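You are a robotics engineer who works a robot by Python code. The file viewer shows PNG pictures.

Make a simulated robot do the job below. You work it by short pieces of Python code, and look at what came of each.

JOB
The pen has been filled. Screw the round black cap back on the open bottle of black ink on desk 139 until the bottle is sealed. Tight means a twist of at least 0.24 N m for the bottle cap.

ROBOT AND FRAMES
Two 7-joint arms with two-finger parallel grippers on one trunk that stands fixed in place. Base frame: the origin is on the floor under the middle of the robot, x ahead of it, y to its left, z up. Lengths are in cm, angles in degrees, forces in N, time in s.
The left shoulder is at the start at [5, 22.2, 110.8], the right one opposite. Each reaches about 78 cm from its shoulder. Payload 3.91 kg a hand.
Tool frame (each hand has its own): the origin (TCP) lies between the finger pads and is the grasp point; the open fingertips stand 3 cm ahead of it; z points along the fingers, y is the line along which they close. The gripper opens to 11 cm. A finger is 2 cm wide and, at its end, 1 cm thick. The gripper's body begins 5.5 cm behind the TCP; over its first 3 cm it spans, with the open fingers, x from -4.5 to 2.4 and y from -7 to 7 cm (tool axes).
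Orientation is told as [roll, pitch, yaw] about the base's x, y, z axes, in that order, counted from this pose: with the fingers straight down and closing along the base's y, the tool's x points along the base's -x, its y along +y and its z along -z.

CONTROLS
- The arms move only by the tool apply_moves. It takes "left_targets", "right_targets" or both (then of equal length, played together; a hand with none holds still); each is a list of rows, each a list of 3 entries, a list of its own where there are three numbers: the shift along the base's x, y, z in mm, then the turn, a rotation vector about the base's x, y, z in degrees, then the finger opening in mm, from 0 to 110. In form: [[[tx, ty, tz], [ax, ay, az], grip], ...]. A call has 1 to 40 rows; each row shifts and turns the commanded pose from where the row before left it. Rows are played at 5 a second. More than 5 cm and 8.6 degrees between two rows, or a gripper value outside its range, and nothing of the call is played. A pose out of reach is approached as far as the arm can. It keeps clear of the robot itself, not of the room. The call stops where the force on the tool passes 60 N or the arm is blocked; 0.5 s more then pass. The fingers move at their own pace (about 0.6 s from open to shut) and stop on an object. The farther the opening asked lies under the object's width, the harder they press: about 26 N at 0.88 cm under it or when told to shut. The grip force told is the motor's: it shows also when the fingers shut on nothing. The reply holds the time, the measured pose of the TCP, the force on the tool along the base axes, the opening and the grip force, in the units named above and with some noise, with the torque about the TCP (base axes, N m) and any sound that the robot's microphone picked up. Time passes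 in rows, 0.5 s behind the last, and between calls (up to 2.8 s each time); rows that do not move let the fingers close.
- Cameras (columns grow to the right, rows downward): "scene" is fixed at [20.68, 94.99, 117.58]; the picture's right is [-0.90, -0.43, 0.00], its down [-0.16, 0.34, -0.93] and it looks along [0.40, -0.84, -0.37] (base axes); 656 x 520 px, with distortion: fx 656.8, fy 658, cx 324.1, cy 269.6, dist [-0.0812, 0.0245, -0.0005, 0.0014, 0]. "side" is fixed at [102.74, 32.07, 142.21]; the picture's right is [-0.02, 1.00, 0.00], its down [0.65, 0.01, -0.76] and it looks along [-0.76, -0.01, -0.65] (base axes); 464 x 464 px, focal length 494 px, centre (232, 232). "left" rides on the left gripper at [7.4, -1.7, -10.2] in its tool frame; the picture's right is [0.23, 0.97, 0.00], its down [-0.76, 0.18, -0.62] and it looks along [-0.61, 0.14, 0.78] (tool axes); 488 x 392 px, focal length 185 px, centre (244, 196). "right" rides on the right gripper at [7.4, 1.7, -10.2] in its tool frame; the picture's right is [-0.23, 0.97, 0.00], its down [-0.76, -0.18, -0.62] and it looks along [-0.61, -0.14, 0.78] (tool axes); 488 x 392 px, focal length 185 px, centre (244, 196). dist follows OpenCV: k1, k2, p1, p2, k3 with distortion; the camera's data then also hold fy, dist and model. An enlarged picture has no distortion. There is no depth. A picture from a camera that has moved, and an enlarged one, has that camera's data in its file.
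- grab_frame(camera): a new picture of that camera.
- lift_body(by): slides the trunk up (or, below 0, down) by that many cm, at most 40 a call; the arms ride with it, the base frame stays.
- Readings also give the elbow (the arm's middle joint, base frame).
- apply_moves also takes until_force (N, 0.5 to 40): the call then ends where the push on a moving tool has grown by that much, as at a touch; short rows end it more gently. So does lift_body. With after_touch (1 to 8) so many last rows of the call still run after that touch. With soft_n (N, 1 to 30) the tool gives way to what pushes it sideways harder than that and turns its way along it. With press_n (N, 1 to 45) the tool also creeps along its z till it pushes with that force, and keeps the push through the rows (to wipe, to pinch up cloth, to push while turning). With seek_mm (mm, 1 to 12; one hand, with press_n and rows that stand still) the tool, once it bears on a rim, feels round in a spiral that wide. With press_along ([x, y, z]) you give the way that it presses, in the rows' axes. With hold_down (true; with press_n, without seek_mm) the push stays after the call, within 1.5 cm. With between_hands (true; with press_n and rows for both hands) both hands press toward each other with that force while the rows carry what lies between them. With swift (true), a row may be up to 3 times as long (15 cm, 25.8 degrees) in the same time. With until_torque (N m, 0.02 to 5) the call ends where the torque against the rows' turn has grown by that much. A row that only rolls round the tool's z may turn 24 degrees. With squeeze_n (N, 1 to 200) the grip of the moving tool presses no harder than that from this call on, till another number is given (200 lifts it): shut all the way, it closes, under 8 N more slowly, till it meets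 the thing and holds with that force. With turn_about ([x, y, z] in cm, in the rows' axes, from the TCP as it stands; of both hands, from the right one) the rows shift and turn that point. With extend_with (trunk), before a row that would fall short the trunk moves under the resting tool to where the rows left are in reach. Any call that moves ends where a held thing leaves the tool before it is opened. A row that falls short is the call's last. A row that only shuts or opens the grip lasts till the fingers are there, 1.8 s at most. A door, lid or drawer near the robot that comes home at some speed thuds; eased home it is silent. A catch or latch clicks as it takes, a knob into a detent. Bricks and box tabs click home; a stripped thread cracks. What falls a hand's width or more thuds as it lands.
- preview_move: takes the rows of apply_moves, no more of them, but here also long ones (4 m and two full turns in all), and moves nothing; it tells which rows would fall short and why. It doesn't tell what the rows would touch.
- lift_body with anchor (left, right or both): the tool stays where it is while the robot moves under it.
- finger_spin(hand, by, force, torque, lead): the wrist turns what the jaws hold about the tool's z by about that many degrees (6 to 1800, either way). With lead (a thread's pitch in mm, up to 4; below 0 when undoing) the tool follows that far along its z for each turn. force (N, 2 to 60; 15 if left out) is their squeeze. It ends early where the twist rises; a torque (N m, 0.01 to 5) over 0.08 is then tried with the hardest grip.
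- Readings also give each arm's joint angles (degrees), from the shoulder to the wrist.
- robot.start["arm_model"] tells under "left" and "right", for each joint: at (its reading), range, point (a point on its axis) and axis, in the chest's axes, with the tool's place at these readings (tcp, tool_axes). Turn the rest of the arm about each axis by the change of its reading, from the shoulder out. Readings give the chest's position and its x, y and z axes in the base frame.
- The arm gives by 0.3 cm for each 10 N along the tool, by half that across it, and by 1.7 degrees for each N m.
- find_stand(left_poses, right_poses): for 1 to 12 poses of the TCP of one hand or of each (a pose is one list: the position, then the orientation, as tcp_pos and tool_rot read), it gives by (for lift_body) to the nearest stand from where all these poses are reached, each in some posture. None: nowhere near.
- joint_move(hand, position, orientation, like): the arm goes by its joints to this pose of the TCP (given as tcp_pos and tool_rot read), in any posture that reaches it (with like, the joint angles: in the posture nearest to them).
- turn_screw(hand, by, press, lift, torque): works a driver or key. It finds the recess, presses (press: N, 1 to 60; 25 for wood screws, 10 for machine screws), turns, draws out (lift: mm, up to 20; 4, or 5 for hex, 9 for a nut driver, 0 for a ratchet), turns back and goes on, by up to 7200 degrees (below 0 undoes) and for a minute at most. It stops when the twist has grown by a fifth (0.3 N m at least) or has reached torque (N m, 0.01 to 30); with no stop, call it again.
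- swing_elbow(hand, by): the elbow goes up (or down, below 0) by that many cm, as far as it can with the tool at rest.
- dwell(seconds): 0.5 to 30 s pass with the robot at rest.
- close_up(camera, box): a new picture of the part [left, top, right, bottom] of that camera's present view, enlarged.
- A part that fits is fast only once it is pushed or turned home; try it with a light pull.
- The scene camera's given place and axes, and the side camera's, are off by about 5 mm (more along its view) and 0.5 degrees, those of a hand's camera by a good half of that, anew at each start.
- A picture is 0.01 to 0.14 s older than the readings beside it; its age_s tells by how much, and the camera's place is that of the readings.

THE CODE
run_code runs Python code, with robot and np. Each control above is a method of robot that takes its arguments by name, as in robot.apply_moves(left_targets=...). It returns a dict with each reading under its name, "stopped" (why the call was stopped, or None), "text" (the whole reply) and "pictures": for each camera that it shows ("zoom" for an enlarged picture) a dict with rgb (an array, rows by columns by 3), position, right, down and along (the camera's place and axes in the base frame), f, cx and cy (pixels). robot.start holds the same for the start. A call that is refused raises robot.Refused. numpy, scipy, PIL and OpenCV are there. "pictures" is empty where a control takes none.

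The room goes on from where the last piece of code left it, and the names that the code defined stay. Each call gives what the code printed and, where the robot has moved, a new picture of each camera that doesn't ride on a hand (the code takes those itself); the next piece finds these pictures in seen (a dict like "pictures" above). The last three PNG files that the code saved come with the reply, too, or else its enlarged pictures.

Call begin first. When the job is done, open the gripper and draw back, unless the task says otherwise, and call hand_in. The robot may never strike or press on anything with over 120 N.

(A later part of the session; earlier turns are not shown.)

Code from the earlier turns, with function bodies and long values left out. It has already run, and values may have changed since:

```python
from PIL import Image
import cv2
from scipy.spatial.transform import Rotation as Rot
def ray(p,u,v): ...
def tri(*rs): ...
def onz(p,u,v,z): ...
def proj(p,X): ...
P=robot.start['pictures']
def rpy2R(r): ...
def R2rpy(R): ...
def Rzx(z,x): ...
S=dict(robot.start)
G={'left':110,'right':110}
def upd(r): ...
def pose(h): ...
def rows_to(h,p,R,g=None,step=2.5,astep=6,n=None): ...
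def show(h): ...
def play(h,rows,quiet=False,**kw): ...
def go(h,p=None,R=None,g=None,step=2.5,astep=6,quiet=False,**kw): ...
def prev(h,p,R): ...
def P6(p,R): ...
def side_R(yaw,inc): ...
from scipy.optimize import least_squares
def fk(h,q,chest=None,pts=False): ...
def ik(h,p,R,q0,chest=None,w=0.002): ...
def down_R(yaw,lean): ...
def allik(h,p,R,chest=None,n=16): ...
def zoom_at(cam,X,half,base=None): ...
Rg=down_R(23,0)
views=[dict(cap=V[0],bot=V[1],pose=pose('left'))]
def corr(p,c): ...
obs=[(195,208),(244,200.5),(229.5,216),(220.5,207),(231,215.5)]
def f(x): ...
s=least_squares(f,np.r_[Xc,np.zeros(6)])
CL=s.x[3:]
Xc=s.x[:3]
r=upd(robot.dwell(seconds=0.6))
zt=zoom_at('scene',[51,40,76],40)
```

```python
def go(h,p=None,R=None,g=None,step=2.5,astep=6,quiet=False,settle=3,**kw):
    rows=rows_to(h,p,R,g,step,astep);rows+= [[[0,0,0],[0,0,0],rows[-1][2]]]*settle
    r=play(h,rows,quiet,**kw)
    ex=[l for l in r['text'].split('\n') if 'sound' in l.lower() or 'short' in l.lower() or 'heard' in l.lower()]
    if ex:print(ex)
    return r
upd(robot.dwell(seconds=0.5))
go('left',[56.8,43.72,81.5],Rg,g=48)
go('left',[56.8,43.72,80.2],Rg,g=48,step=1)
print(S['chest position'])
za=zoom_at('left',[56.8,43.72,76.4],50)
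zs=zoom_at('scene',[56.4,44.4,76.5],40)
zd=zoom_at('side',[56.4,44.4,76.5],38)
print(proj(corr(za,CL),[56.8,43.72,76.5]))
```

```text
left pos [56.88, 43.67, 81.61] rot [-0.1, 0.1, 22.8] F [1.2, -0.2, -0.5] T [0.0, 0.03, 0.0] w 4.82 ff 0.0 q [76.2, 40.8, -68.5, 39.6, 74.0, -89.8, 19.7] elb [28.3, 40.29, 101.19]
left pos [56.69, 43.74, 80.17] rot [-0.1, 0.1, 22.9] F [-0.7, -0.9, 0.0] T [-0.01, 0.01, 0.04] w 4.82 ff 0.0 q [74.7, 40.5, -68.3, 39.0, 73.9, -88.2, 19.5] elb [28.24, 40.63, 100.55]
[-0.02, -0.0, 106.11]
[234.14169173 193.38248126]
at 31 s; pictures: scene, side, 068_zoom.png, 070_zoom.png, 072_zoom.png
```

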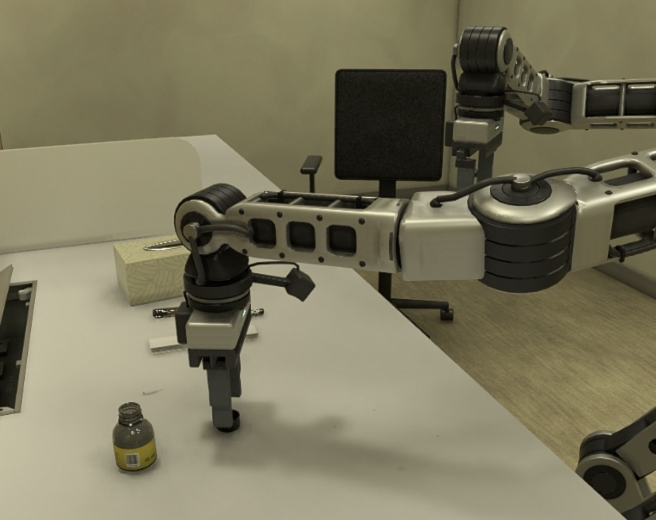

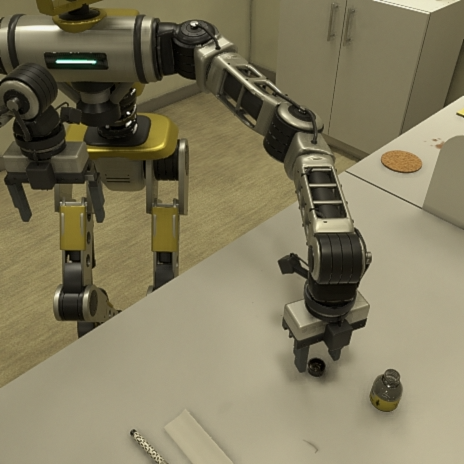

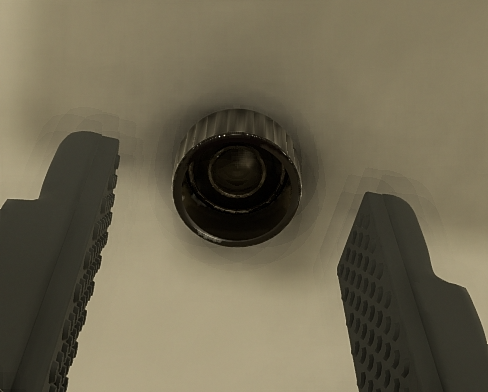

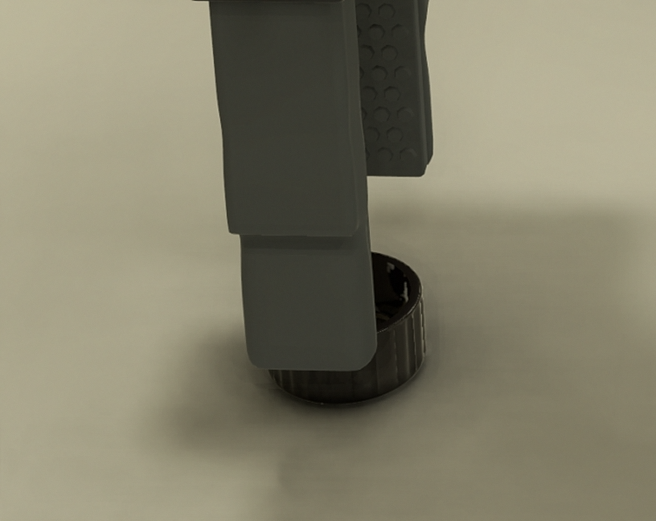

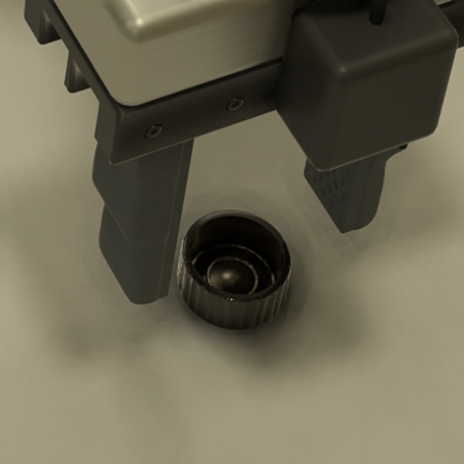

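```python
go('left',[56.76,43.74,78.22],Rg,g=48,step=0.5,until_force=5)
r=play('left',[[[0,0,0],[0,0,0],0]]*4,squeeze_n=14)
pL,RL=pose('left')
zs=zoom_at('scene',[56.4,44.4,76.],30)
za=zoom_at('left',[56.8,43.72,76.4],45)
go('left',pL+[-1,0,6],Rg,g=0,step=1.5)
zb=zoom_at('left',pose('left')[0]+[0,0,-1.8],45)
```

```text
left pos [56.82, 43.65, 78.02] rot [-0.1, 0.1, 22.9] F [0.1, 1.1, -0.3] T [-0.01, 0.0, 0.01] w 4.82 ff 0.2 q [72.8, 39.3, -68.0, 36.9, 73.6, -85.9, 18.6] elb [28.49, 39.69, 99.87]
left pos [56.82, 43.63, 78.03] rot [0.2, -0.3, 23.2] F [-0.3, 0.7, -0.3] T [-0.02, 0.02, 0.02] w 2.69 ff 12.9 q [72.7, 39.5, -68.1, 37.7, 73.2, -85.8, 19.5] elb [28.58, 39.87, 99.82]
left pos [55.8, 43.75, 84.14] rot [0.2, 0.2, 23.3] F [1.0, -0.1, 0.9] T [0.0, 0.02, -0.02] w 2.69 ff 12.6 q [77.8, 44.7, -69.2, 46.8, 75.2, -93.0, 23.4] elb [27.13, 41.91, 102.27]
at 37 s; pictures: scene, side, 077_zoom.png, 079_zoom.png, 082_zoom.png
```

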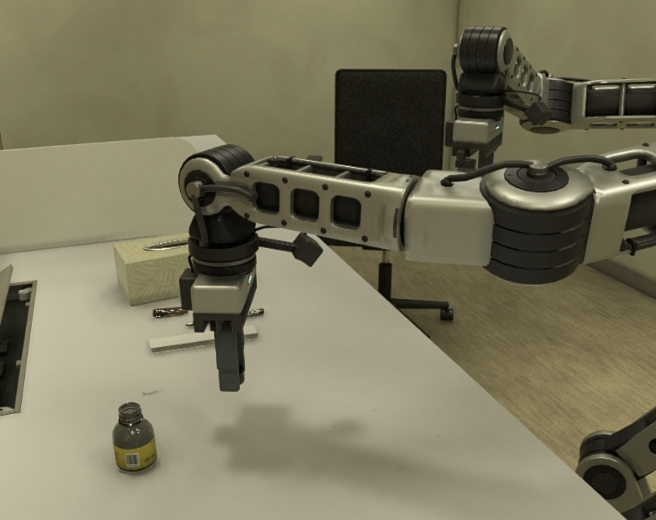

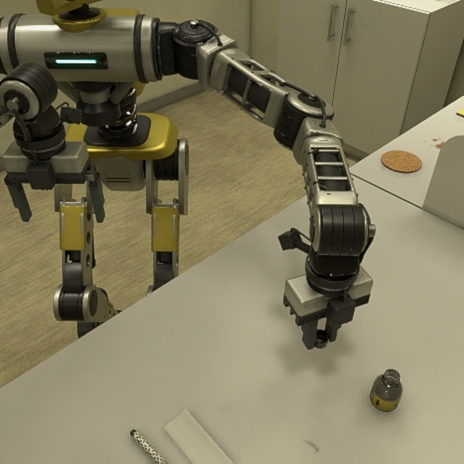

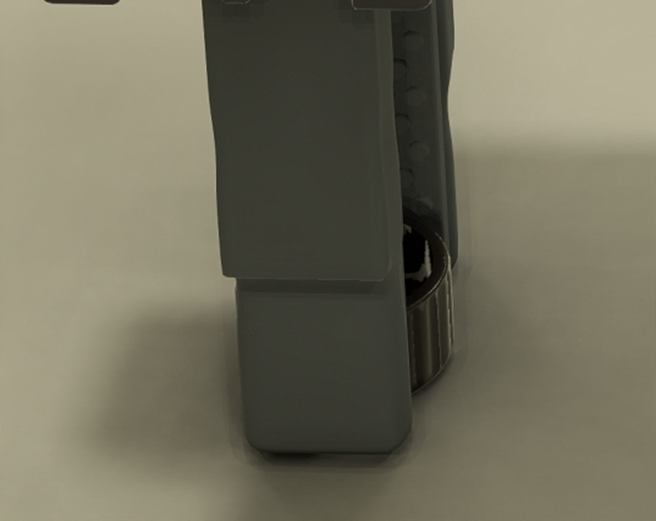

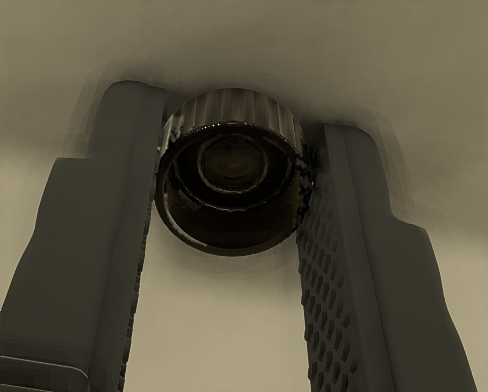

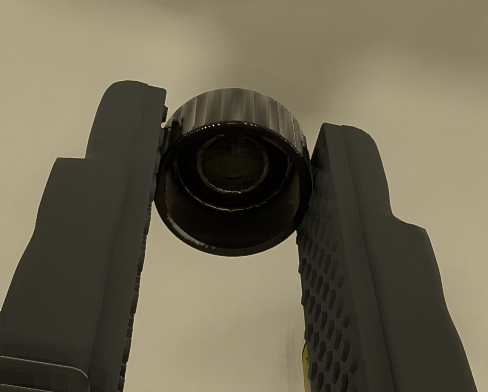

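```python
RLh=Rzx([0,-1,0],[-1,0,0]);RRh=Rzx([0,1,0],[0,0,1])
H=np.array([42,14,98.])
print(ik('left',H,RLh,S['left_joint angles']),ik('right',H+[0,-4.65,0],RRh,S['right_joint angles']),ik('right',H+[0,-14,0],RRh,S['right_joint angles']))
go('left',[48,38,96],down_R(10,0),g=0)
prev('right',H+[0,-14,0],RRh)
prev('left',H+[0,4,0],RLh)
```

```text
(array([ 28.,  44., -18., 103., 133., -68.,  25.]), 0.0, array([17., 43., 88.])) (array([ 33.,   6., -30., 102.,  90., -60., 134.]), 0.0, array([ 23., -24.,  82.])) (array([ 30.,  18., -21., 107., 102., -65., 131.]), 0.0, array([ 21., -31.,  82.]))
left pos [48.07, 37.87, 95.96] rot [-0.2, -0.2, 9.9] F [1.1, 0.5, 0.5] T [0.0, -0.02, 0.02] w 2.69 ff 13.0 q [86.2, 58.6, -67.2, 82.6, 85.3, -108.7, 32.6] elb [22.33, 46.93, 105.51]
every row is in reach
every row is in reach
at 39 s; pictures: scene, side
```

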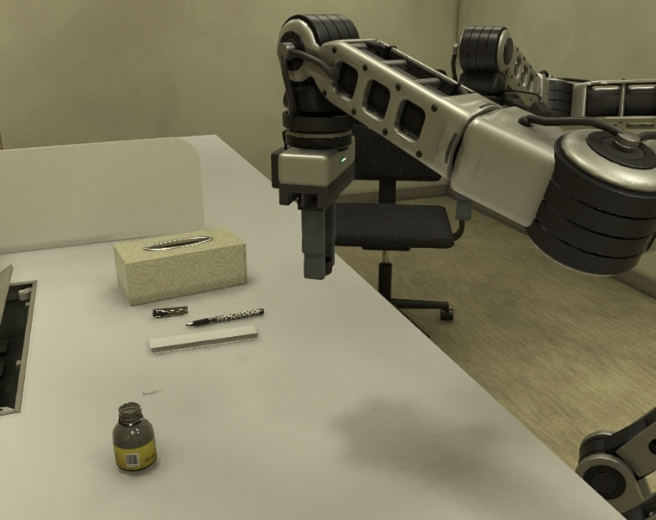

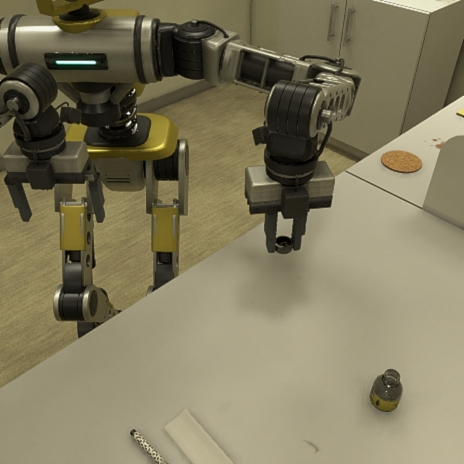

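```python
H=np.array([42,14,103.])
go('right',H+[0,-17,0],RRh,g=46)
go('left',[45,28,103],Rzx([0,-0.7,-0.7],[-1,0,0]),g=0)
go('left',H,RLh,g=0)
upd(robot.dwell(seconds=0.5));show('left');show('right');print(S['chest position'])
pL,RL=pose('left');capc=pL+2.25*RL[:,2]
zr=zoom_at('right',capc,60);print(proj(zr,pL+3*RL[:,2]))
zl=zoom_at('left',capc,45)
zd=zoom_at('side',capc,45)
```

```text
right pos [41.88, -2.94, 102.83] rot [150.6, 89.9, 60.7] F [-0.2, 0.5, 0.4] T [0.03, 0.02, -0.01] w 4.56 ff 0.0 q [46.2, 40.0, -38.8, 109.6, 126.8, -48.0, 126.6] elb [23.1, -40.12, 90.97]
left pos [44.97, 27.93, 103.0] rot [-44.8, 0.1, 0.0] F [-0.2, -0.9, -0.1] T [0.01, -0.01, -0.03] w 2.69 ff 12.9 q [76.9, 63.0, -51.2, 86.2, 123.5, -96.2, 31.7] elb [19.87, 47.94, 103.79]
left pos [42.05, 14.11, 103.08] rot [-90.4, -0.3, 0.1] F [-0.4, 0.1, -0.4] T [0.02, -0.03, 0.0] w 2.69 ff 12.5 q [44.4, 58.1, -36.8, 105.2, 150.5, -57.9, 19.5] elb [17.55, 46.53, 95.39]
left pos [42.05, 14.12, 103.08] rot [-90.4, -0.3, 0.1] F [-0.7, -0.3, 0.0] T [-0.01, 0.04, 0.01] w 2.69 ff 13.1 q [44.4, 58.1, -36.8, 105.2, 150.5, -57.9, 19.5] elb [17.72, 46.82, 95.17]
right pos [41.89, -2.93, 102.83] rot [125.6, 89.8, 35.8] F [0.1, 1.0, -0.1] T [0.02, 0.03, 0.01] w 4.56 ff 0.1 q [46.2, 40.0, -38.9, 109.5, 126.8, -48.1, 126.5] elb [23.1, -40.12, 90.97]
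[0.04, 0.03, 105.99]
[244.11880736 202.84055829]
at 49 s; pictures: scene, side, 093_zoom.png, 095_zoom.png, 097_zoom.png
```

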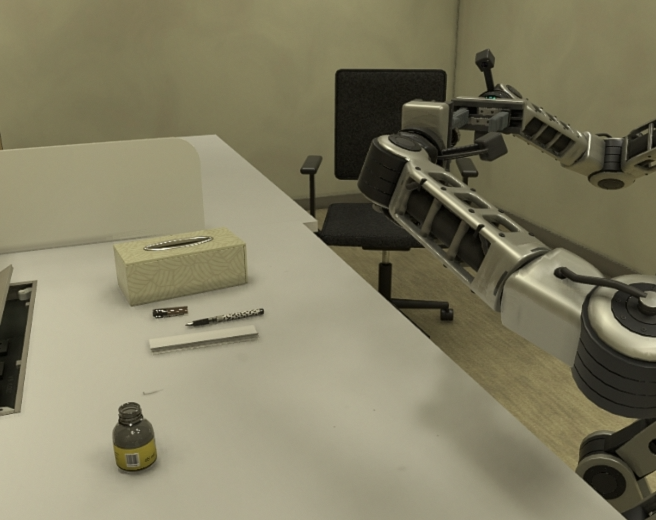

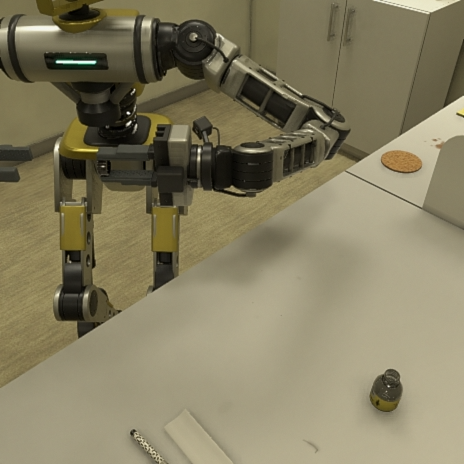

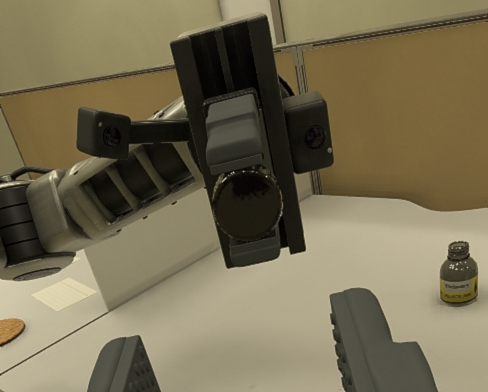

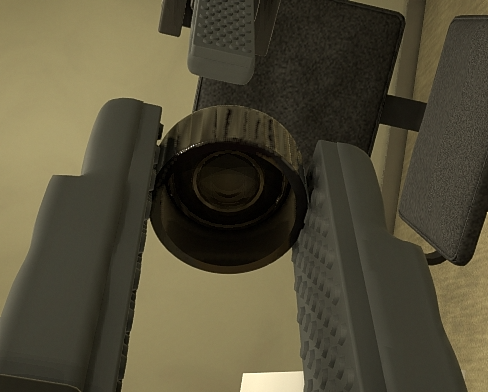

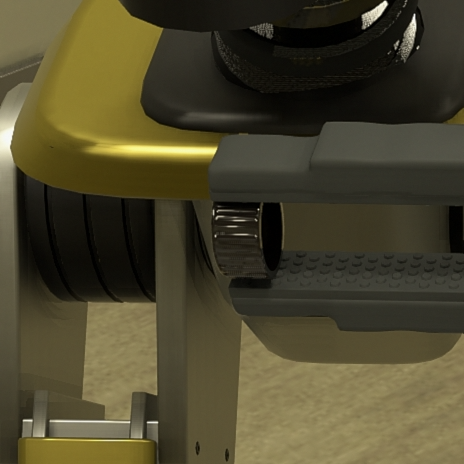

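```python
pL,RL=pose('left')
RRt=Rzx(-RL[:,2],[0,0,1])
go('right',pL+7.0*RL[:,2],RRt,g=46,step=1.5)
upd(robot.dwell(seconds=0.5))
go('right',pose('left')[0]+6.3*RL[:,2],RRt,g=46,step=0.4)
upd(robot.dwell(seconds=0.5))
def rel():
    pL,RL=pose('left');pR,RR=pose('right');print('right in left frame',(RL.T@(pR-pL)).round(2),'z',(RL.T@RR[:,2]).round(3))
rel()
capc=pose('left')[0]+2.25*RL[:,2]
zr=zoom_at('right',capc,45);print(proj(zr,pL+3*RL[:,2]))
zl=zoom_at('left',capc,45)
zd=zoom_at('side',capc,38)
```

```text
right pos [42.05, 7.31, 103.08] rot [-6.9, 89.4, -96.9] F [0.0, 0.3, 0.2] T [-0.03, 0.02, -0.02] w 4.56 ff 0.0 q [55.3, 26.7, -51.6, 105.6, 113.1, -37.8, 136.6] elb [28.04, -34.31, 91.7]
right pos [41.96, 7.86, 103.27] rot [-6.9, 89.4, -97.0] F [-0.3, 0.0, 1.2] T [0.0, 0.01, 0.0] w 4.56 ff 0.0 q [55.9, 25.9, -52.1, 105.2, 112.5, -37.3, 137.1] elb [28.47, -33.78, 91.72]
right in left frame [ 0.09 -0.13  6.28] z [-0.002  0.003 -1.   ]
[244.87690506 214.4787591 ]
at 53 s; pictures: scene, side, 104_zoom.png, 106_zoom.png, 108_zoom.png
```

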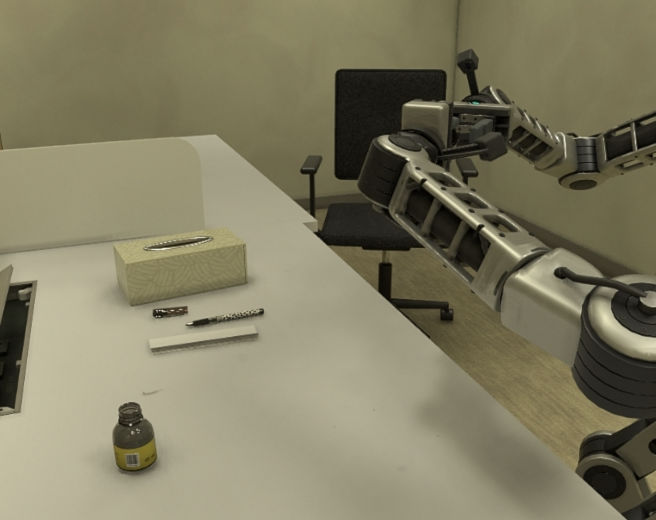

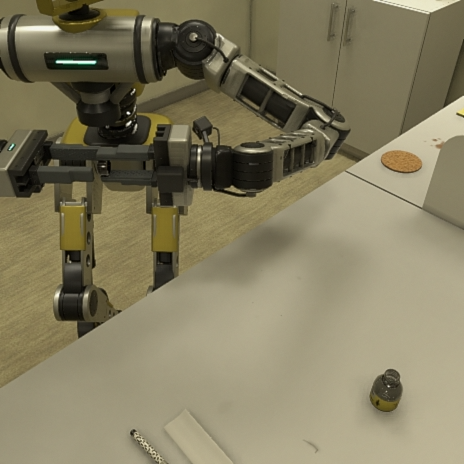

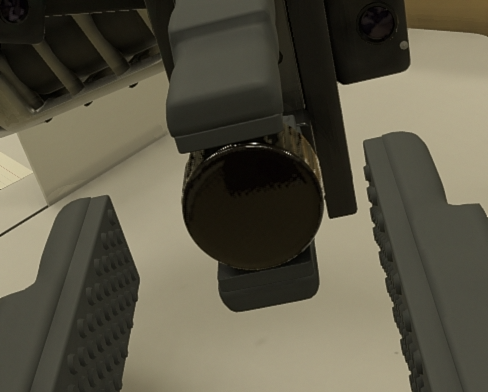

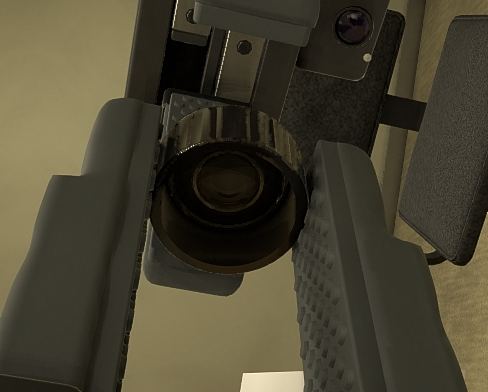

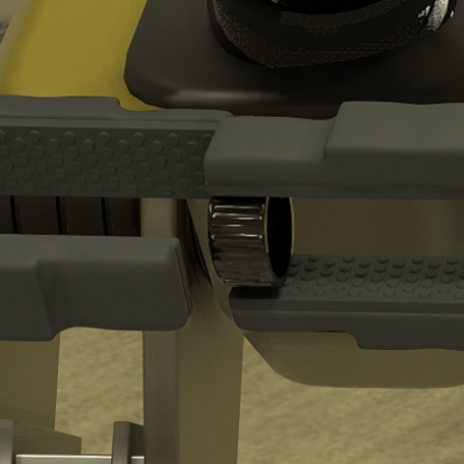

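```python
def shift(h,d,n=3,g=None,settle=3,rv=(0,0,0),**kw):
    g=G[h] if g is None else g
    rows=[[list(map(float,np.array(d)*10/n)),list(map(float,np.array(rv)/n)),g]]*n+[[[0,0,0],[0,0,0],g]]*settle
    return play(h,rows,**kw)
pL,RL=pose('left')
shift('right',RL@np.array([-0.12,0.1,-1.55]),n=5,until_force=4)
upd(robot.dwell(seconds=0.5));rel()
play('right',[[[0,0,0],[0,0,0],34]]*3);
zr0=zoom_at('right',capc,45)
play('right',[[[0,0,0],[0,0,0],0]]*4,squeeze_n=14);show('left');rel()
zr=zoom_at('right',capc,45)
zl=zoom_at('left',capc,45)
zd=zoom_at('side',capc,38)
```

```text
right pos [42.2, 9.36, 103.21] rot [-7.5, 89.4, -97.5] F [-0.5, -0.6, 0.0] T [-0.04, -0.03, 0.01] w 4.56 ff 0.0 q [56.8, 23.5, -53.6, 103.4, 111.0, -36.3, 137.7] elb [29.24, -32.58, 91.56]
right in left frame [-0.14 -0.11  4.78] z [-0.003  0.002 -1.   ]
right pos [42.2, 9.35, 103.21] rot [-7.2, 89.4, -97.2] F [0.1, 0.4, 0.3] T [-0.02, -0.01, 0.03] w 3.37 ff 0.1 q [56.8, 23.5, -53.6, 103.5, 111.0, -36.3, 137.7] elb [29.24, -32.58, 91.56]
right pos [42.15, 9.35, 103.21] rot [-7.8, 89.4, -97.6] F [-1.3, -0.2, -0.6] T [0.04, 0.0, 0.02] w 2.67 ff 12.6 q [56.8, 23.5, -53.6, 103.5, 111.0, -36.3, 137.8] elb [29.24, -32.58, 91.56]
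left pos [42.06, 14.13, 103.08] rot [-90.4, -0.3, 0.1] F [1.6, 0.0, -0.5] T [-0.01, 0.0, 0.04] w 2.69 ff 13.0 q [44.4, 58.1, -36.8, 105.2, 150.5, -57.8, 19.5] elb [17.67, 46.73, 95.35]
right in left frame [-0.08 -0.1   4.78] z [ 0.002  0.003 -1.   ]
at 58 s; pictures: scene, side, 117_zoom.png, 119_zoom.png, 121_zoom.png
```

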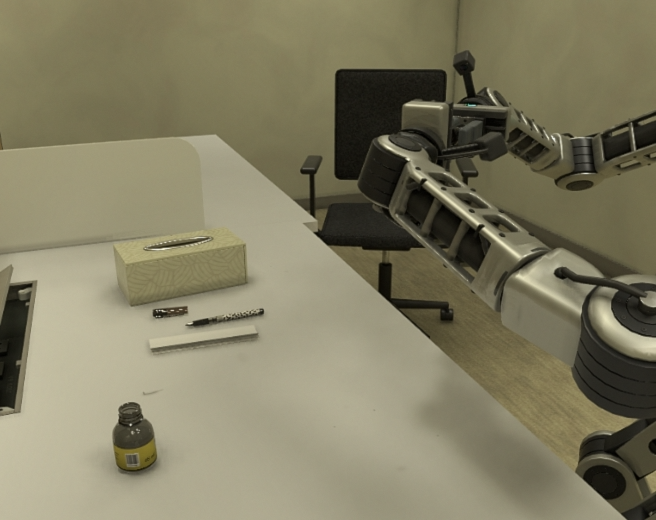

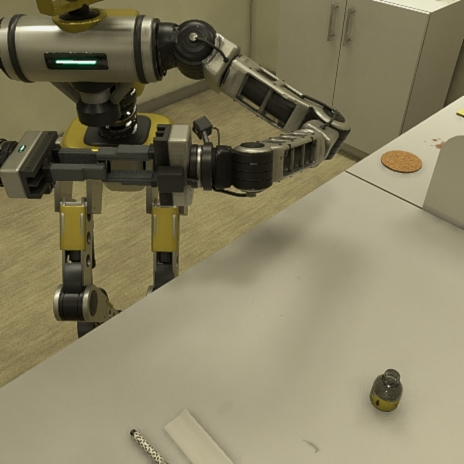

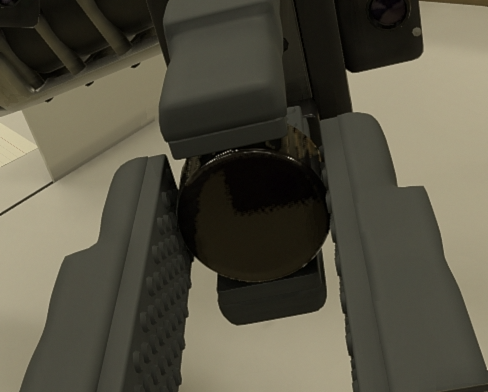

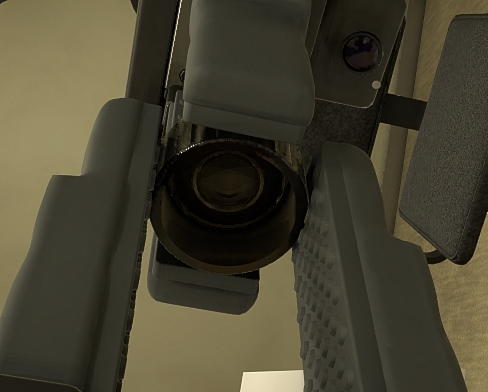

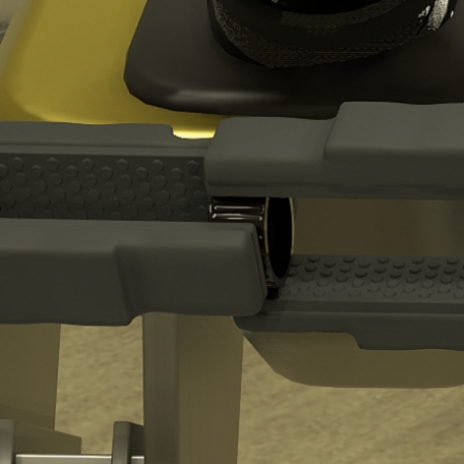

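```python
play('right',[[[0,0,0],[0,0,0],36]]*3,quiet=True)
shift('right',[-0.04,0.08,-0.1],n=1,quiet=True);upd(robot.dwell(seconds=0.5));rel()
play('right',[[[0,0,0],[0,0,0],0]]*4,squeeze_n=16);show('left');upd(robot.dwell(seconds=0.5));rel()
if 2.5<S['right_grip_width']<2.8 and S['right_finger_force']>10:
    play('left',[[[0,0,0],[0,0,0],45]]*4)
    shift('left',[0,6,0],n=5)
    pR,RR=pose('right');capc=pR+2.4*RR[:,2]
    zr=zoom_at('right',capc,45)
    zl=zoom_at('left',capc,36)
    zd=zoom_at('side',capc,38)
    show('right')
```

```text
right in left frame [-0.07  0.03  4.65] z [ 0.002  0.003 -1.   ]
right pos [42.15, 9.48, 103.09] rot [-7.5, 89.4, -97.4] F [-0.8, 0.3, 1.0] T [0.01, -0.04, -0.02] w 2.69 ff 15.1 q [56.7, 23.4, -53.7, 103.5, 110.9, -36.2, 137.6] elb [29.01, -32.42, 91.88]
left pos [42.04, 14.12, 103.08] rot [-90.4, -0.3, 0.1] F [-0.7, 0.2, 0.7] T [-0.02, -0.02, -0.03] w 2.69 ff 13.1 q [44.4, 58.1, -36.8, 105.2, 150.5, -57.9, 19.5] elb [17.62, 46.89, 95.2]
right in left frame [-0.1   0.02  4.64] z [ 0.     0.003 -1.   ]
left pos [42.04, 14.12, 103.08] rot [-90.4, -0.3, 0.1] F [-0.1, 0.9, 0.2] T [-0.01, 0.02, 0.0] w 4.45 ff 0.0 q [44.4, 58.1, -36.8, 105.2, 150.5, -57.9, 19.5] elb [17.62, 46.89, 95.2]
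left pos [42.06, 20.03, 102.83] rot [-90.4, -0.2, 0.1] F [0.8, -0.2, 0.2] T [0.02, 0.01, -0.03] w 4.45 ff 0.1 q [35.0, 58.5, -22.3, 99.6, 149.4, -70.0, 20.5] elb [15.88, 46.98, 93.76]
right pos [42.15, 9.47, 103.09] rot [-7.4, 89.4, -97.1] F [0.4, 0.4, 0.1] T [-0.02, -0.02, -0.03] w 2.69 ff 15.2 q [56.5, 23.4, -53.7, 103.5, 110.9, -36.2, 137.4] elb [29.01, -32.56, 91.69]
at 65 s; pictures: scene, side, 131_zoom.png, 133_zoom.png, 135_zoom.png
```

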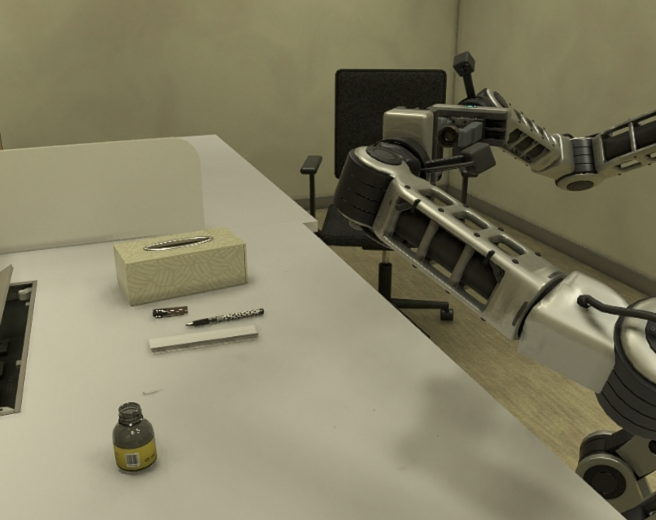

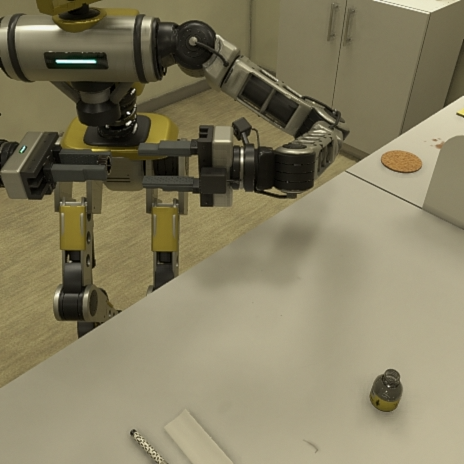

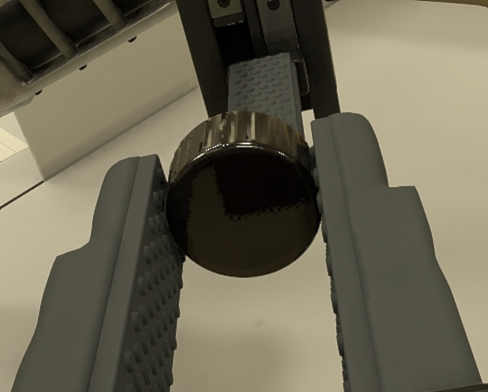

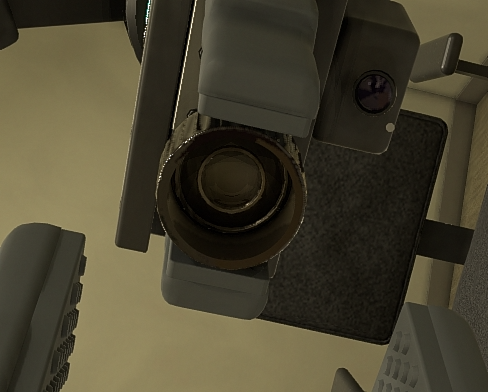

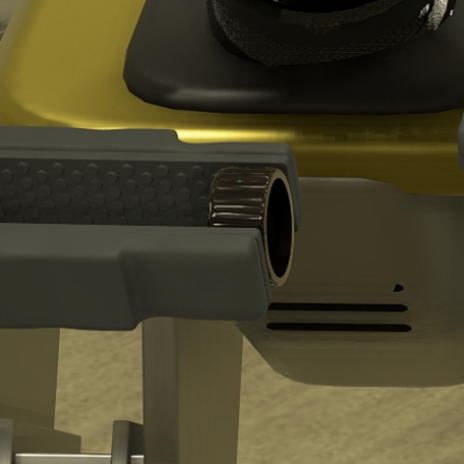

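```python
go('right',[40,0,102],RRh,g=0)
go('right',[40,-2,98],rpy2R([0,0,45]),g=0)
Xb=np.array([61.6,53.4,75.])
def grasp_pose(Xb,yaw,inc=20,s=1.7,h=2.8):
    R=side_R(yaw,inc);return np.array(Xb)+[0,0,h]-s*R[:,2],R
print(S['chest position'])
for name,(p,R) in dict(grasp=grasp_pose(Xb,29),pre=grasp_pose(Xb+[-12,-6.6,8],29),w1=grasp_pose([44.5,17.5,75],-45),w2=grasp_pose([44.5,17.5,75],-30),w3=grasp_pose([44.5,17.5,75],-60)).items():
    print(name)
    for q0 in([20,55,-30,80,-20,-40,-90],[60,65,-90,80,0,-50,-60],[60,65,-90,80,150,50,100]):print('  ',ik('left',p,R,q0))
for y in(-45,0,45,90,135):print(y,ik('right',np.array([44.5,17.5,84]),rpy2R([0,0,y]),S['right_joint angles']))
```

```text
right pos [40.01, -0.19, 102.05] rot [115.2, 89.8, 24.9] F [-0.3, -0.1, 0.2] T [0.03, 0.02, 0.01] w 2.69 ff 14.7 q [45.5, 38.3, -42.4, 114.1, 120.8, -42.3, 130.4] elb [23.13, -39.46, 90.29]
right pos [39.78, -2.07, 98.06] rot [0.2, 0.3, 44.9] F [0.6, -0.1, 0.3] T [0.01, 0.0, 0.0] w 2.69 ff 15.3 q [98.2, 17.6, -79.3, 96.6, 99.9, -102.2, 35.9] elb [33.82, -29.38, 110.92]
[0.05, 0.0, 106.21]
grasp
   (array([  31.,   52.,  -37.,   71.,   -9.,  -35., -103.]), 0.0, array([16., 45., 91.]))
   (array([ 64.,  61., -93.,  71.,  -8., -38., -69.]), 0.0, array([20., 47., 99.]))
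   (array([ 33.,  53., -44.,  70., 164.,  35.,  89.]), 1.4, array([17., 45., 91.]))
pre
   (array([ 10.,  78., -30., 117.,  -3., -60., -88.]), 0.0, array([ 8., 51., 99.]))
   (array([ 63.,  83., -89., 117.,  -3., -61., -76.]), 0.0, array([ 10.,  52., 104.]))
   (array([ -5.,  66., -14., 116., 164.,  58.,  87.]), 3.16, array([ 6., 49., 93.]))
w1
   (array([ 25.,  69., -61., 116., -25.,  -1., -98.]), 0.0, array([11., 49., 96.]))
   (array([ 26.,  70., -62., 116., -35.,  -1., -88.]), 0.0, array([11., 49., 96.]))
   (array([ 50.,  72., -89., 116., 101.,   9., 142.]), 0.01, array([14., 50., 99.]))
w2
   (array([  14.,   64.,  -51.,  123.,  -20.,  -23., -105.]), 0.0, array([10., 48., 93.]))
   (array([ 53.,  69., -97., 123., -40., -31., -73.]), 0.0, array([15., 49., 98.]))
   (array([ 52.,  69., -96., 123., 140.,  31., 106.]), 0.0, array([15., 49., 98.]))
w3
   (array([ 26.,  67., -55., 106., -37.,  23., -89.]), 0.0, array([12., 49., 95.]))
   (array([  44.,   70.,  -78.,  106.,  -13.,   19., -109.]), 0.0, array([14., 49., 98.]))
   (array([  97.,   59., -147.,  111.,   78.,   28.,  172.]), 2.94, array([ 21.,  47., 107.]))
-45 (array([ 85., -23., -90.,  45.,  86., -88., 113.]), 0.35, array([ 32.,  -9., 104.]))
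0 (array([ 85., -23., -90.,  45.,  86., -88.,  68.]), 0.34, array([ 32.,  -9., 104.]))
45 (array([ 85., -23., -90.,  45.,  86., -88.,  23.]), 0.34, array([ 32.,  -9., 104.]))
90 (array([ 85., -23., -90.,  45.,  86., -88., -22.]), 0.34, array([ 32.,  -9., 104.]))
135 (array([ 85., -23., -90.,  45.,  86., -88., -67.]), 0.35, array([ 32.,  -9., 104.]))
at 72 s; pictures: scene, side
```

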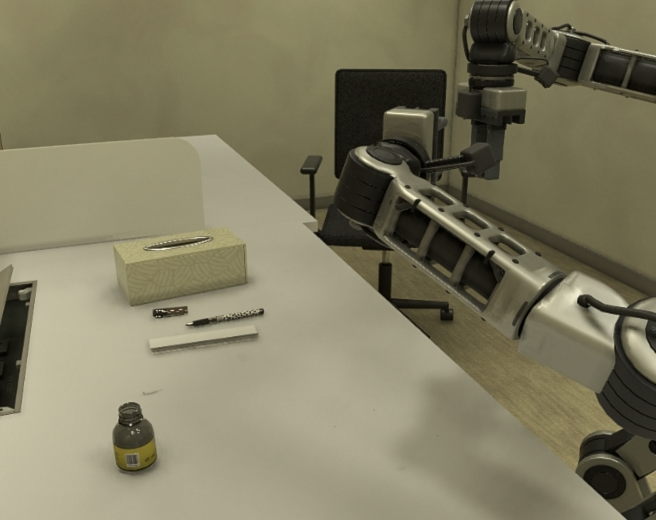

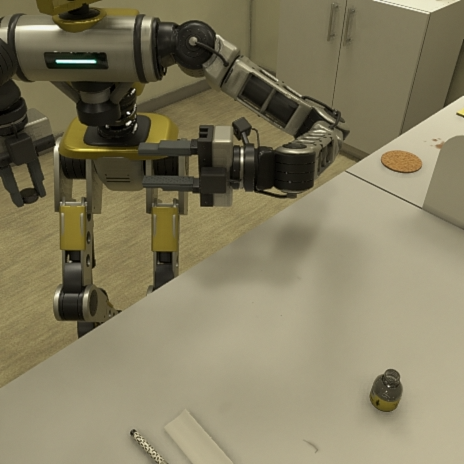

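```python
go('right',[40,-10,99],rpy2R([0,0,45]),g=0)
go('left',[45,32,103],Rzx([0.5,-0.8,-0.2],[-1,0,0]),g=70)
Rs=side_R(29,20);p=np.array([49,42,98.])
q=ik('left',p,Rs,[55,75,-75,110,-5,-55,-80]);print(q)
r=upd(robot.joint_move(hand='left',position=list(map(float,p)),orientation=list(map(float,R2rpy(Rs))),like=list(map(float,q[0]))))
print(r['stopped']);show('left');show('right');print(S['chest position'])
```

```text
right pos [40.11, -9.79, 98.84] rot [0.1, 0.0, 44.8] F [-0.4, -0.4, -0.6] T [0.02, 0.0, -0.01] w 2.69 ff 15.0 q [101.7, 32.0, -81.3, 104.3, 103.6, -101.7, 29.6] elb [30.61, -36.43, 111.58]
left pos [44.95, 31.97, 103.24] rot [-77.6, -7.2, 30.2] F [-0.4, -0.7, -0.1] T [0.0, -0.01, -0.01] w 6.97 ff 0.2 q [6.3, 75.4, 8.1, 102.7, 139.7, -55.3, 23.5] elb [7.86, 51.1, 99.23]
(array([ 66.,  82., -67., 125.,  18., -73., -97.]), 0.0, array([ 11.,  51., 104.]))
None
left pos [49.08, 41.93, 98.01] rot [-0.1, 70.2, -151.1] F [-0.1, -0.2, 0.0] T [0.02, -0.02, -0.01] w 6.97 ff 0.0 q [57.1, 81.2, -59.4, 125.2, 16.0, -73.1, -97.6] elb [10.69, 51.47, 103.81]
right pos [40.15, -9.78, 98.84] rot [0.1, -0.1, 44.8] F [-0.3, 0.3, 0.3] T [0.06, 0.02, 0.0] w 2.69 ff 14.9 q [101.0, 32.2, -81.7, 104.7, 102.9, -101.1, 29.6] elb [30.82, -36.24, 111.84]
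[0.04, -0.03, 106.62]
at 79 s; pictures: scene, side
```

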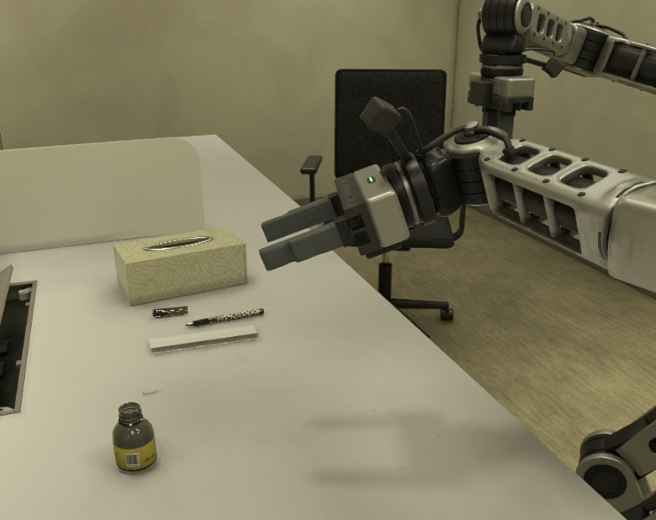

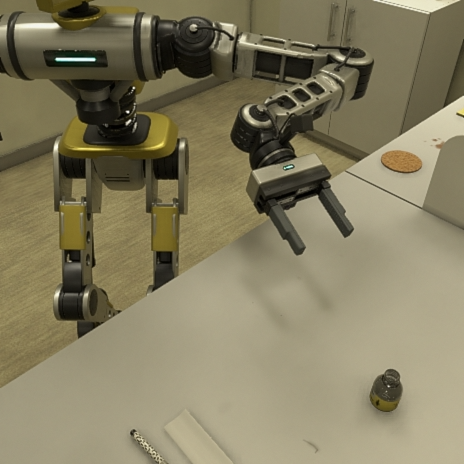

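```python
u=np.array([np.cos(np.radians(29)),np.sin(np.radians(29)),0])
pg,Rs=grasp_pose(Xb,29)
BV=[]
go('left',pg-9*u+[0,0,12],Rs,g=80);upd(robot.dwell(seconds=0.5));BV.append(zoom_at('left',Xb+[0,0,3.5],40))
go('left',pg-9*u+[0,0,2.5],Rs,g=80,step=1.5);upd(robot.dwell(seconds=0.5));BV.append(zoom_at('left',Xb+[0,0,3.5],45))
def draw(p,circles,scale=2,pts=()):
    im=cv2.resize(np.ascontiguousarray(p['rgb']),None,fx=scale,fy=scale,interpolation=cv2.INTER_CUBIC)
    for c in circles:
        C,r=c[:2];ax=np.array(c[2]) if len(c)>2 else np.array([0,0,1.])
        e1=np.cross(ax,[0.3,0.9,0.1]);e1/=np.linalg.norm(e1);e2=np.cross(ax,e1)
        for t in np.linspace(0,2*np.pi,48,endpoint=False):
            x=proj(p,np.array(C)+r*(np.cos(t)*e1+np.sin(t)*e2))*scale
            cv2.circle(im,(int(round(x[0])),int(round(x[1]))),1,(255,0,0),-1)
    for X in pts:
        x=proj(p,X)*scale;cv2.circle(im,(int(round(x[0])),int(round(x[1]))),2,(0,255,0),-1)
    return im
Image.fromarray(np.hstack([draw(corr(p,CL),[(Xb,2.1),(Xb+[0,0,6.7],1.08)]) for p in BV])).save('m.png')
zb_s=zoom_at('scene',[61.2,54.1,77.8],43)
Image.fromarray(zb_s['rgb']).save('s.png')
```

```text
left pos [52.21, 48.35, 90.33] rot [-0.3, 69.7, -151.1] F [0.7, -0.5, -0.4] T [0.03, 0.03, -0.02] w 8.0 ff 0.1 q [49.2, 79.9, -63.6, 108.5, 6.3, -55.5, -90.5] elb [10.95, 51.05, 102.78]
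left pos [52.26, 48.22, 80.78] rot [0.1, 70.3, -151.0] F [-0.7, -0.5, -0.1] T [0.01, 0.0, -0.02] w 8.0 ff 0.0 q [39.6, 72.6, -67.0, 99.4, -10.6, -52.5, -76.1] elb [12.41, 49.94, 99.01]
at 84 s; pictures: scene, side, m.png, s.png
```

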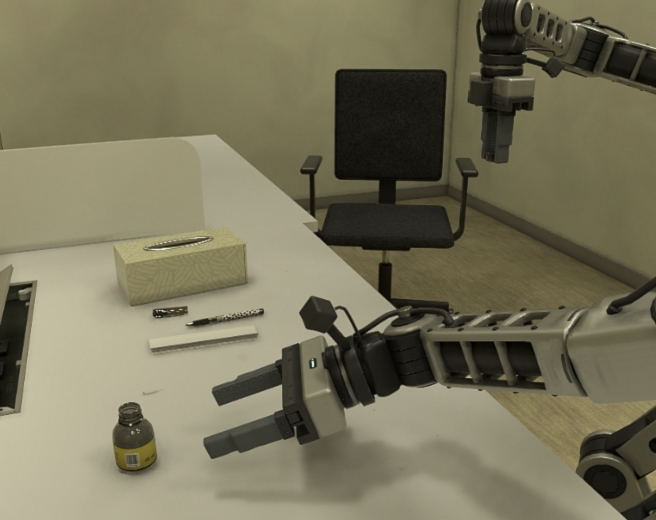

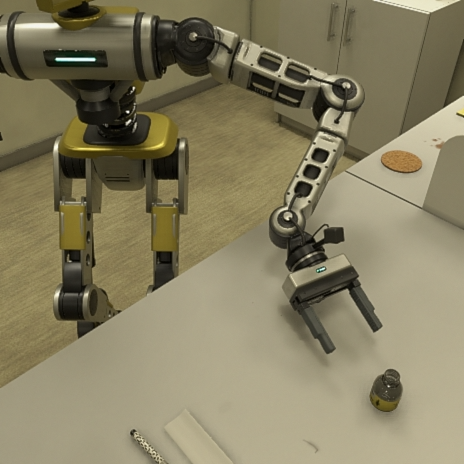

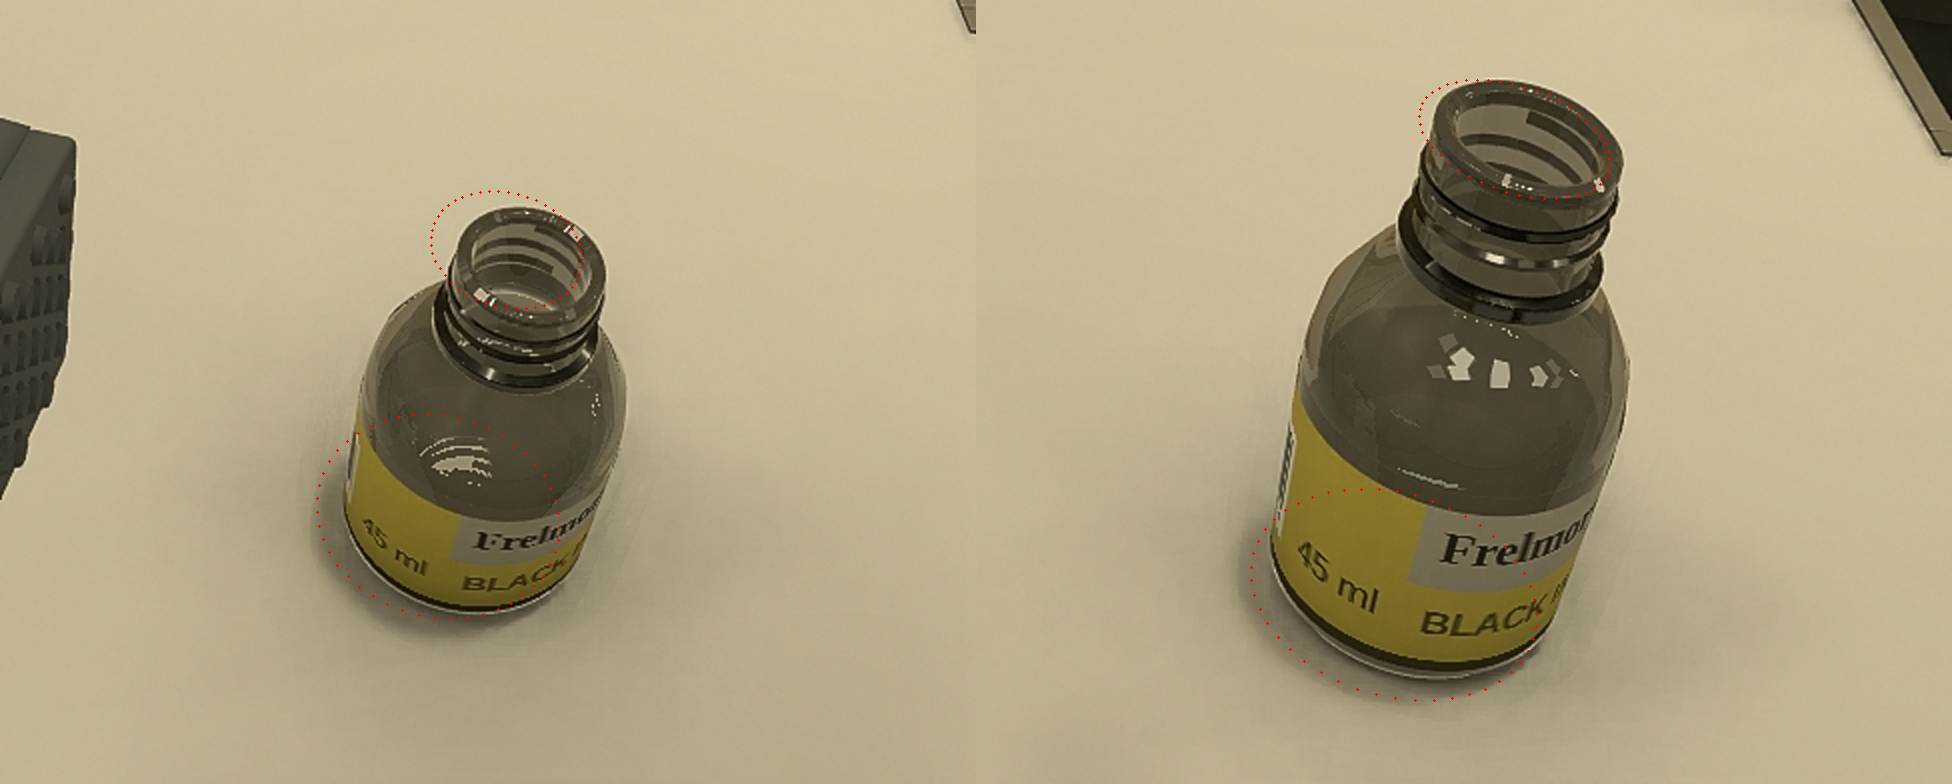

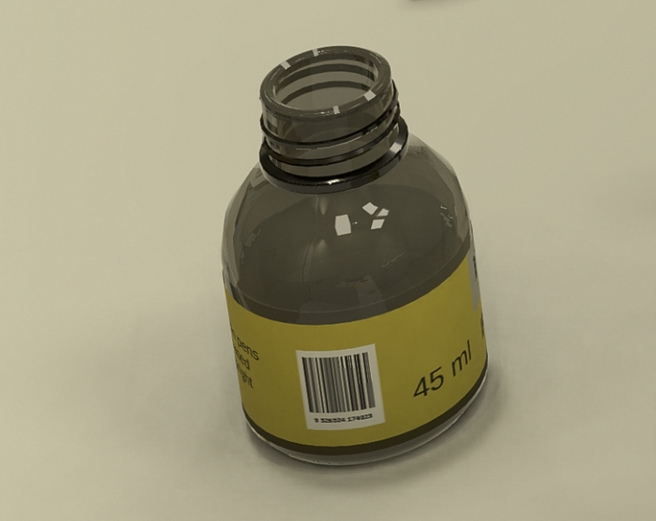

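```python
c=[corr(p,CL) for p in BV]
Xn,e=tri(ray(c[0],265.5,133),ray(c[1],275.5,70));print(Xn,e)
for z in(81.6,81.8,82.0):print(z,onz(c[0],265.5,133,z),onz(c[1],275.5,70,z))
Xb=np.array([Xn[0],Xn[1],75.]);hb=Xn[2]-75
Image.fromarray(np.hstack([draw(p,[(Xb+[0,0,0.2],2.1),(Xb+[0,0,3.8],2.1),(Xn,1.08)]) for p in c])).save('m.png')
pg,Rs=grasp_pose(Xb,29,h=2.9);print(pg)
go('left',pg-5*u+[0,0,0.6],Rs,g=80,step=1,until_force=4)
zz=zoom_at('scene',[54,50,78],75)
Image.fromarray(zz['rgb']).save('s.png')
```

```text
[61.3198814  52.99366489 81.93720124] [0.13, 0.13]
81.6 [61.66397906 53.00047001 81.6       ] [61.84570014 53.36361608 81.6       ]
81.8 [61.49202621 52.92712954 81.8       ] [61.5006664  53.21303885 81.8       ]
82.0 [61.32007336 52.85378908 82.        ] [61.15563266 53.06246162 82.        ]
[59.92269613 52.21919245 78.48143424]
left pos [55.63, 49.9, 79.06] rot [0.1, 69.8, -150.8] F [-0.2, -0.2, 0.0] T [0.02, -0.02, 0.0] w 8.0 ff 0.1 q [42.0, 66.7, -66.7, 87.8, -10.0, -46.2, -78.6] elb [14.33, 48.98, 97.05]
at 87 s; pictures: scene, side, m.png, s.png
```

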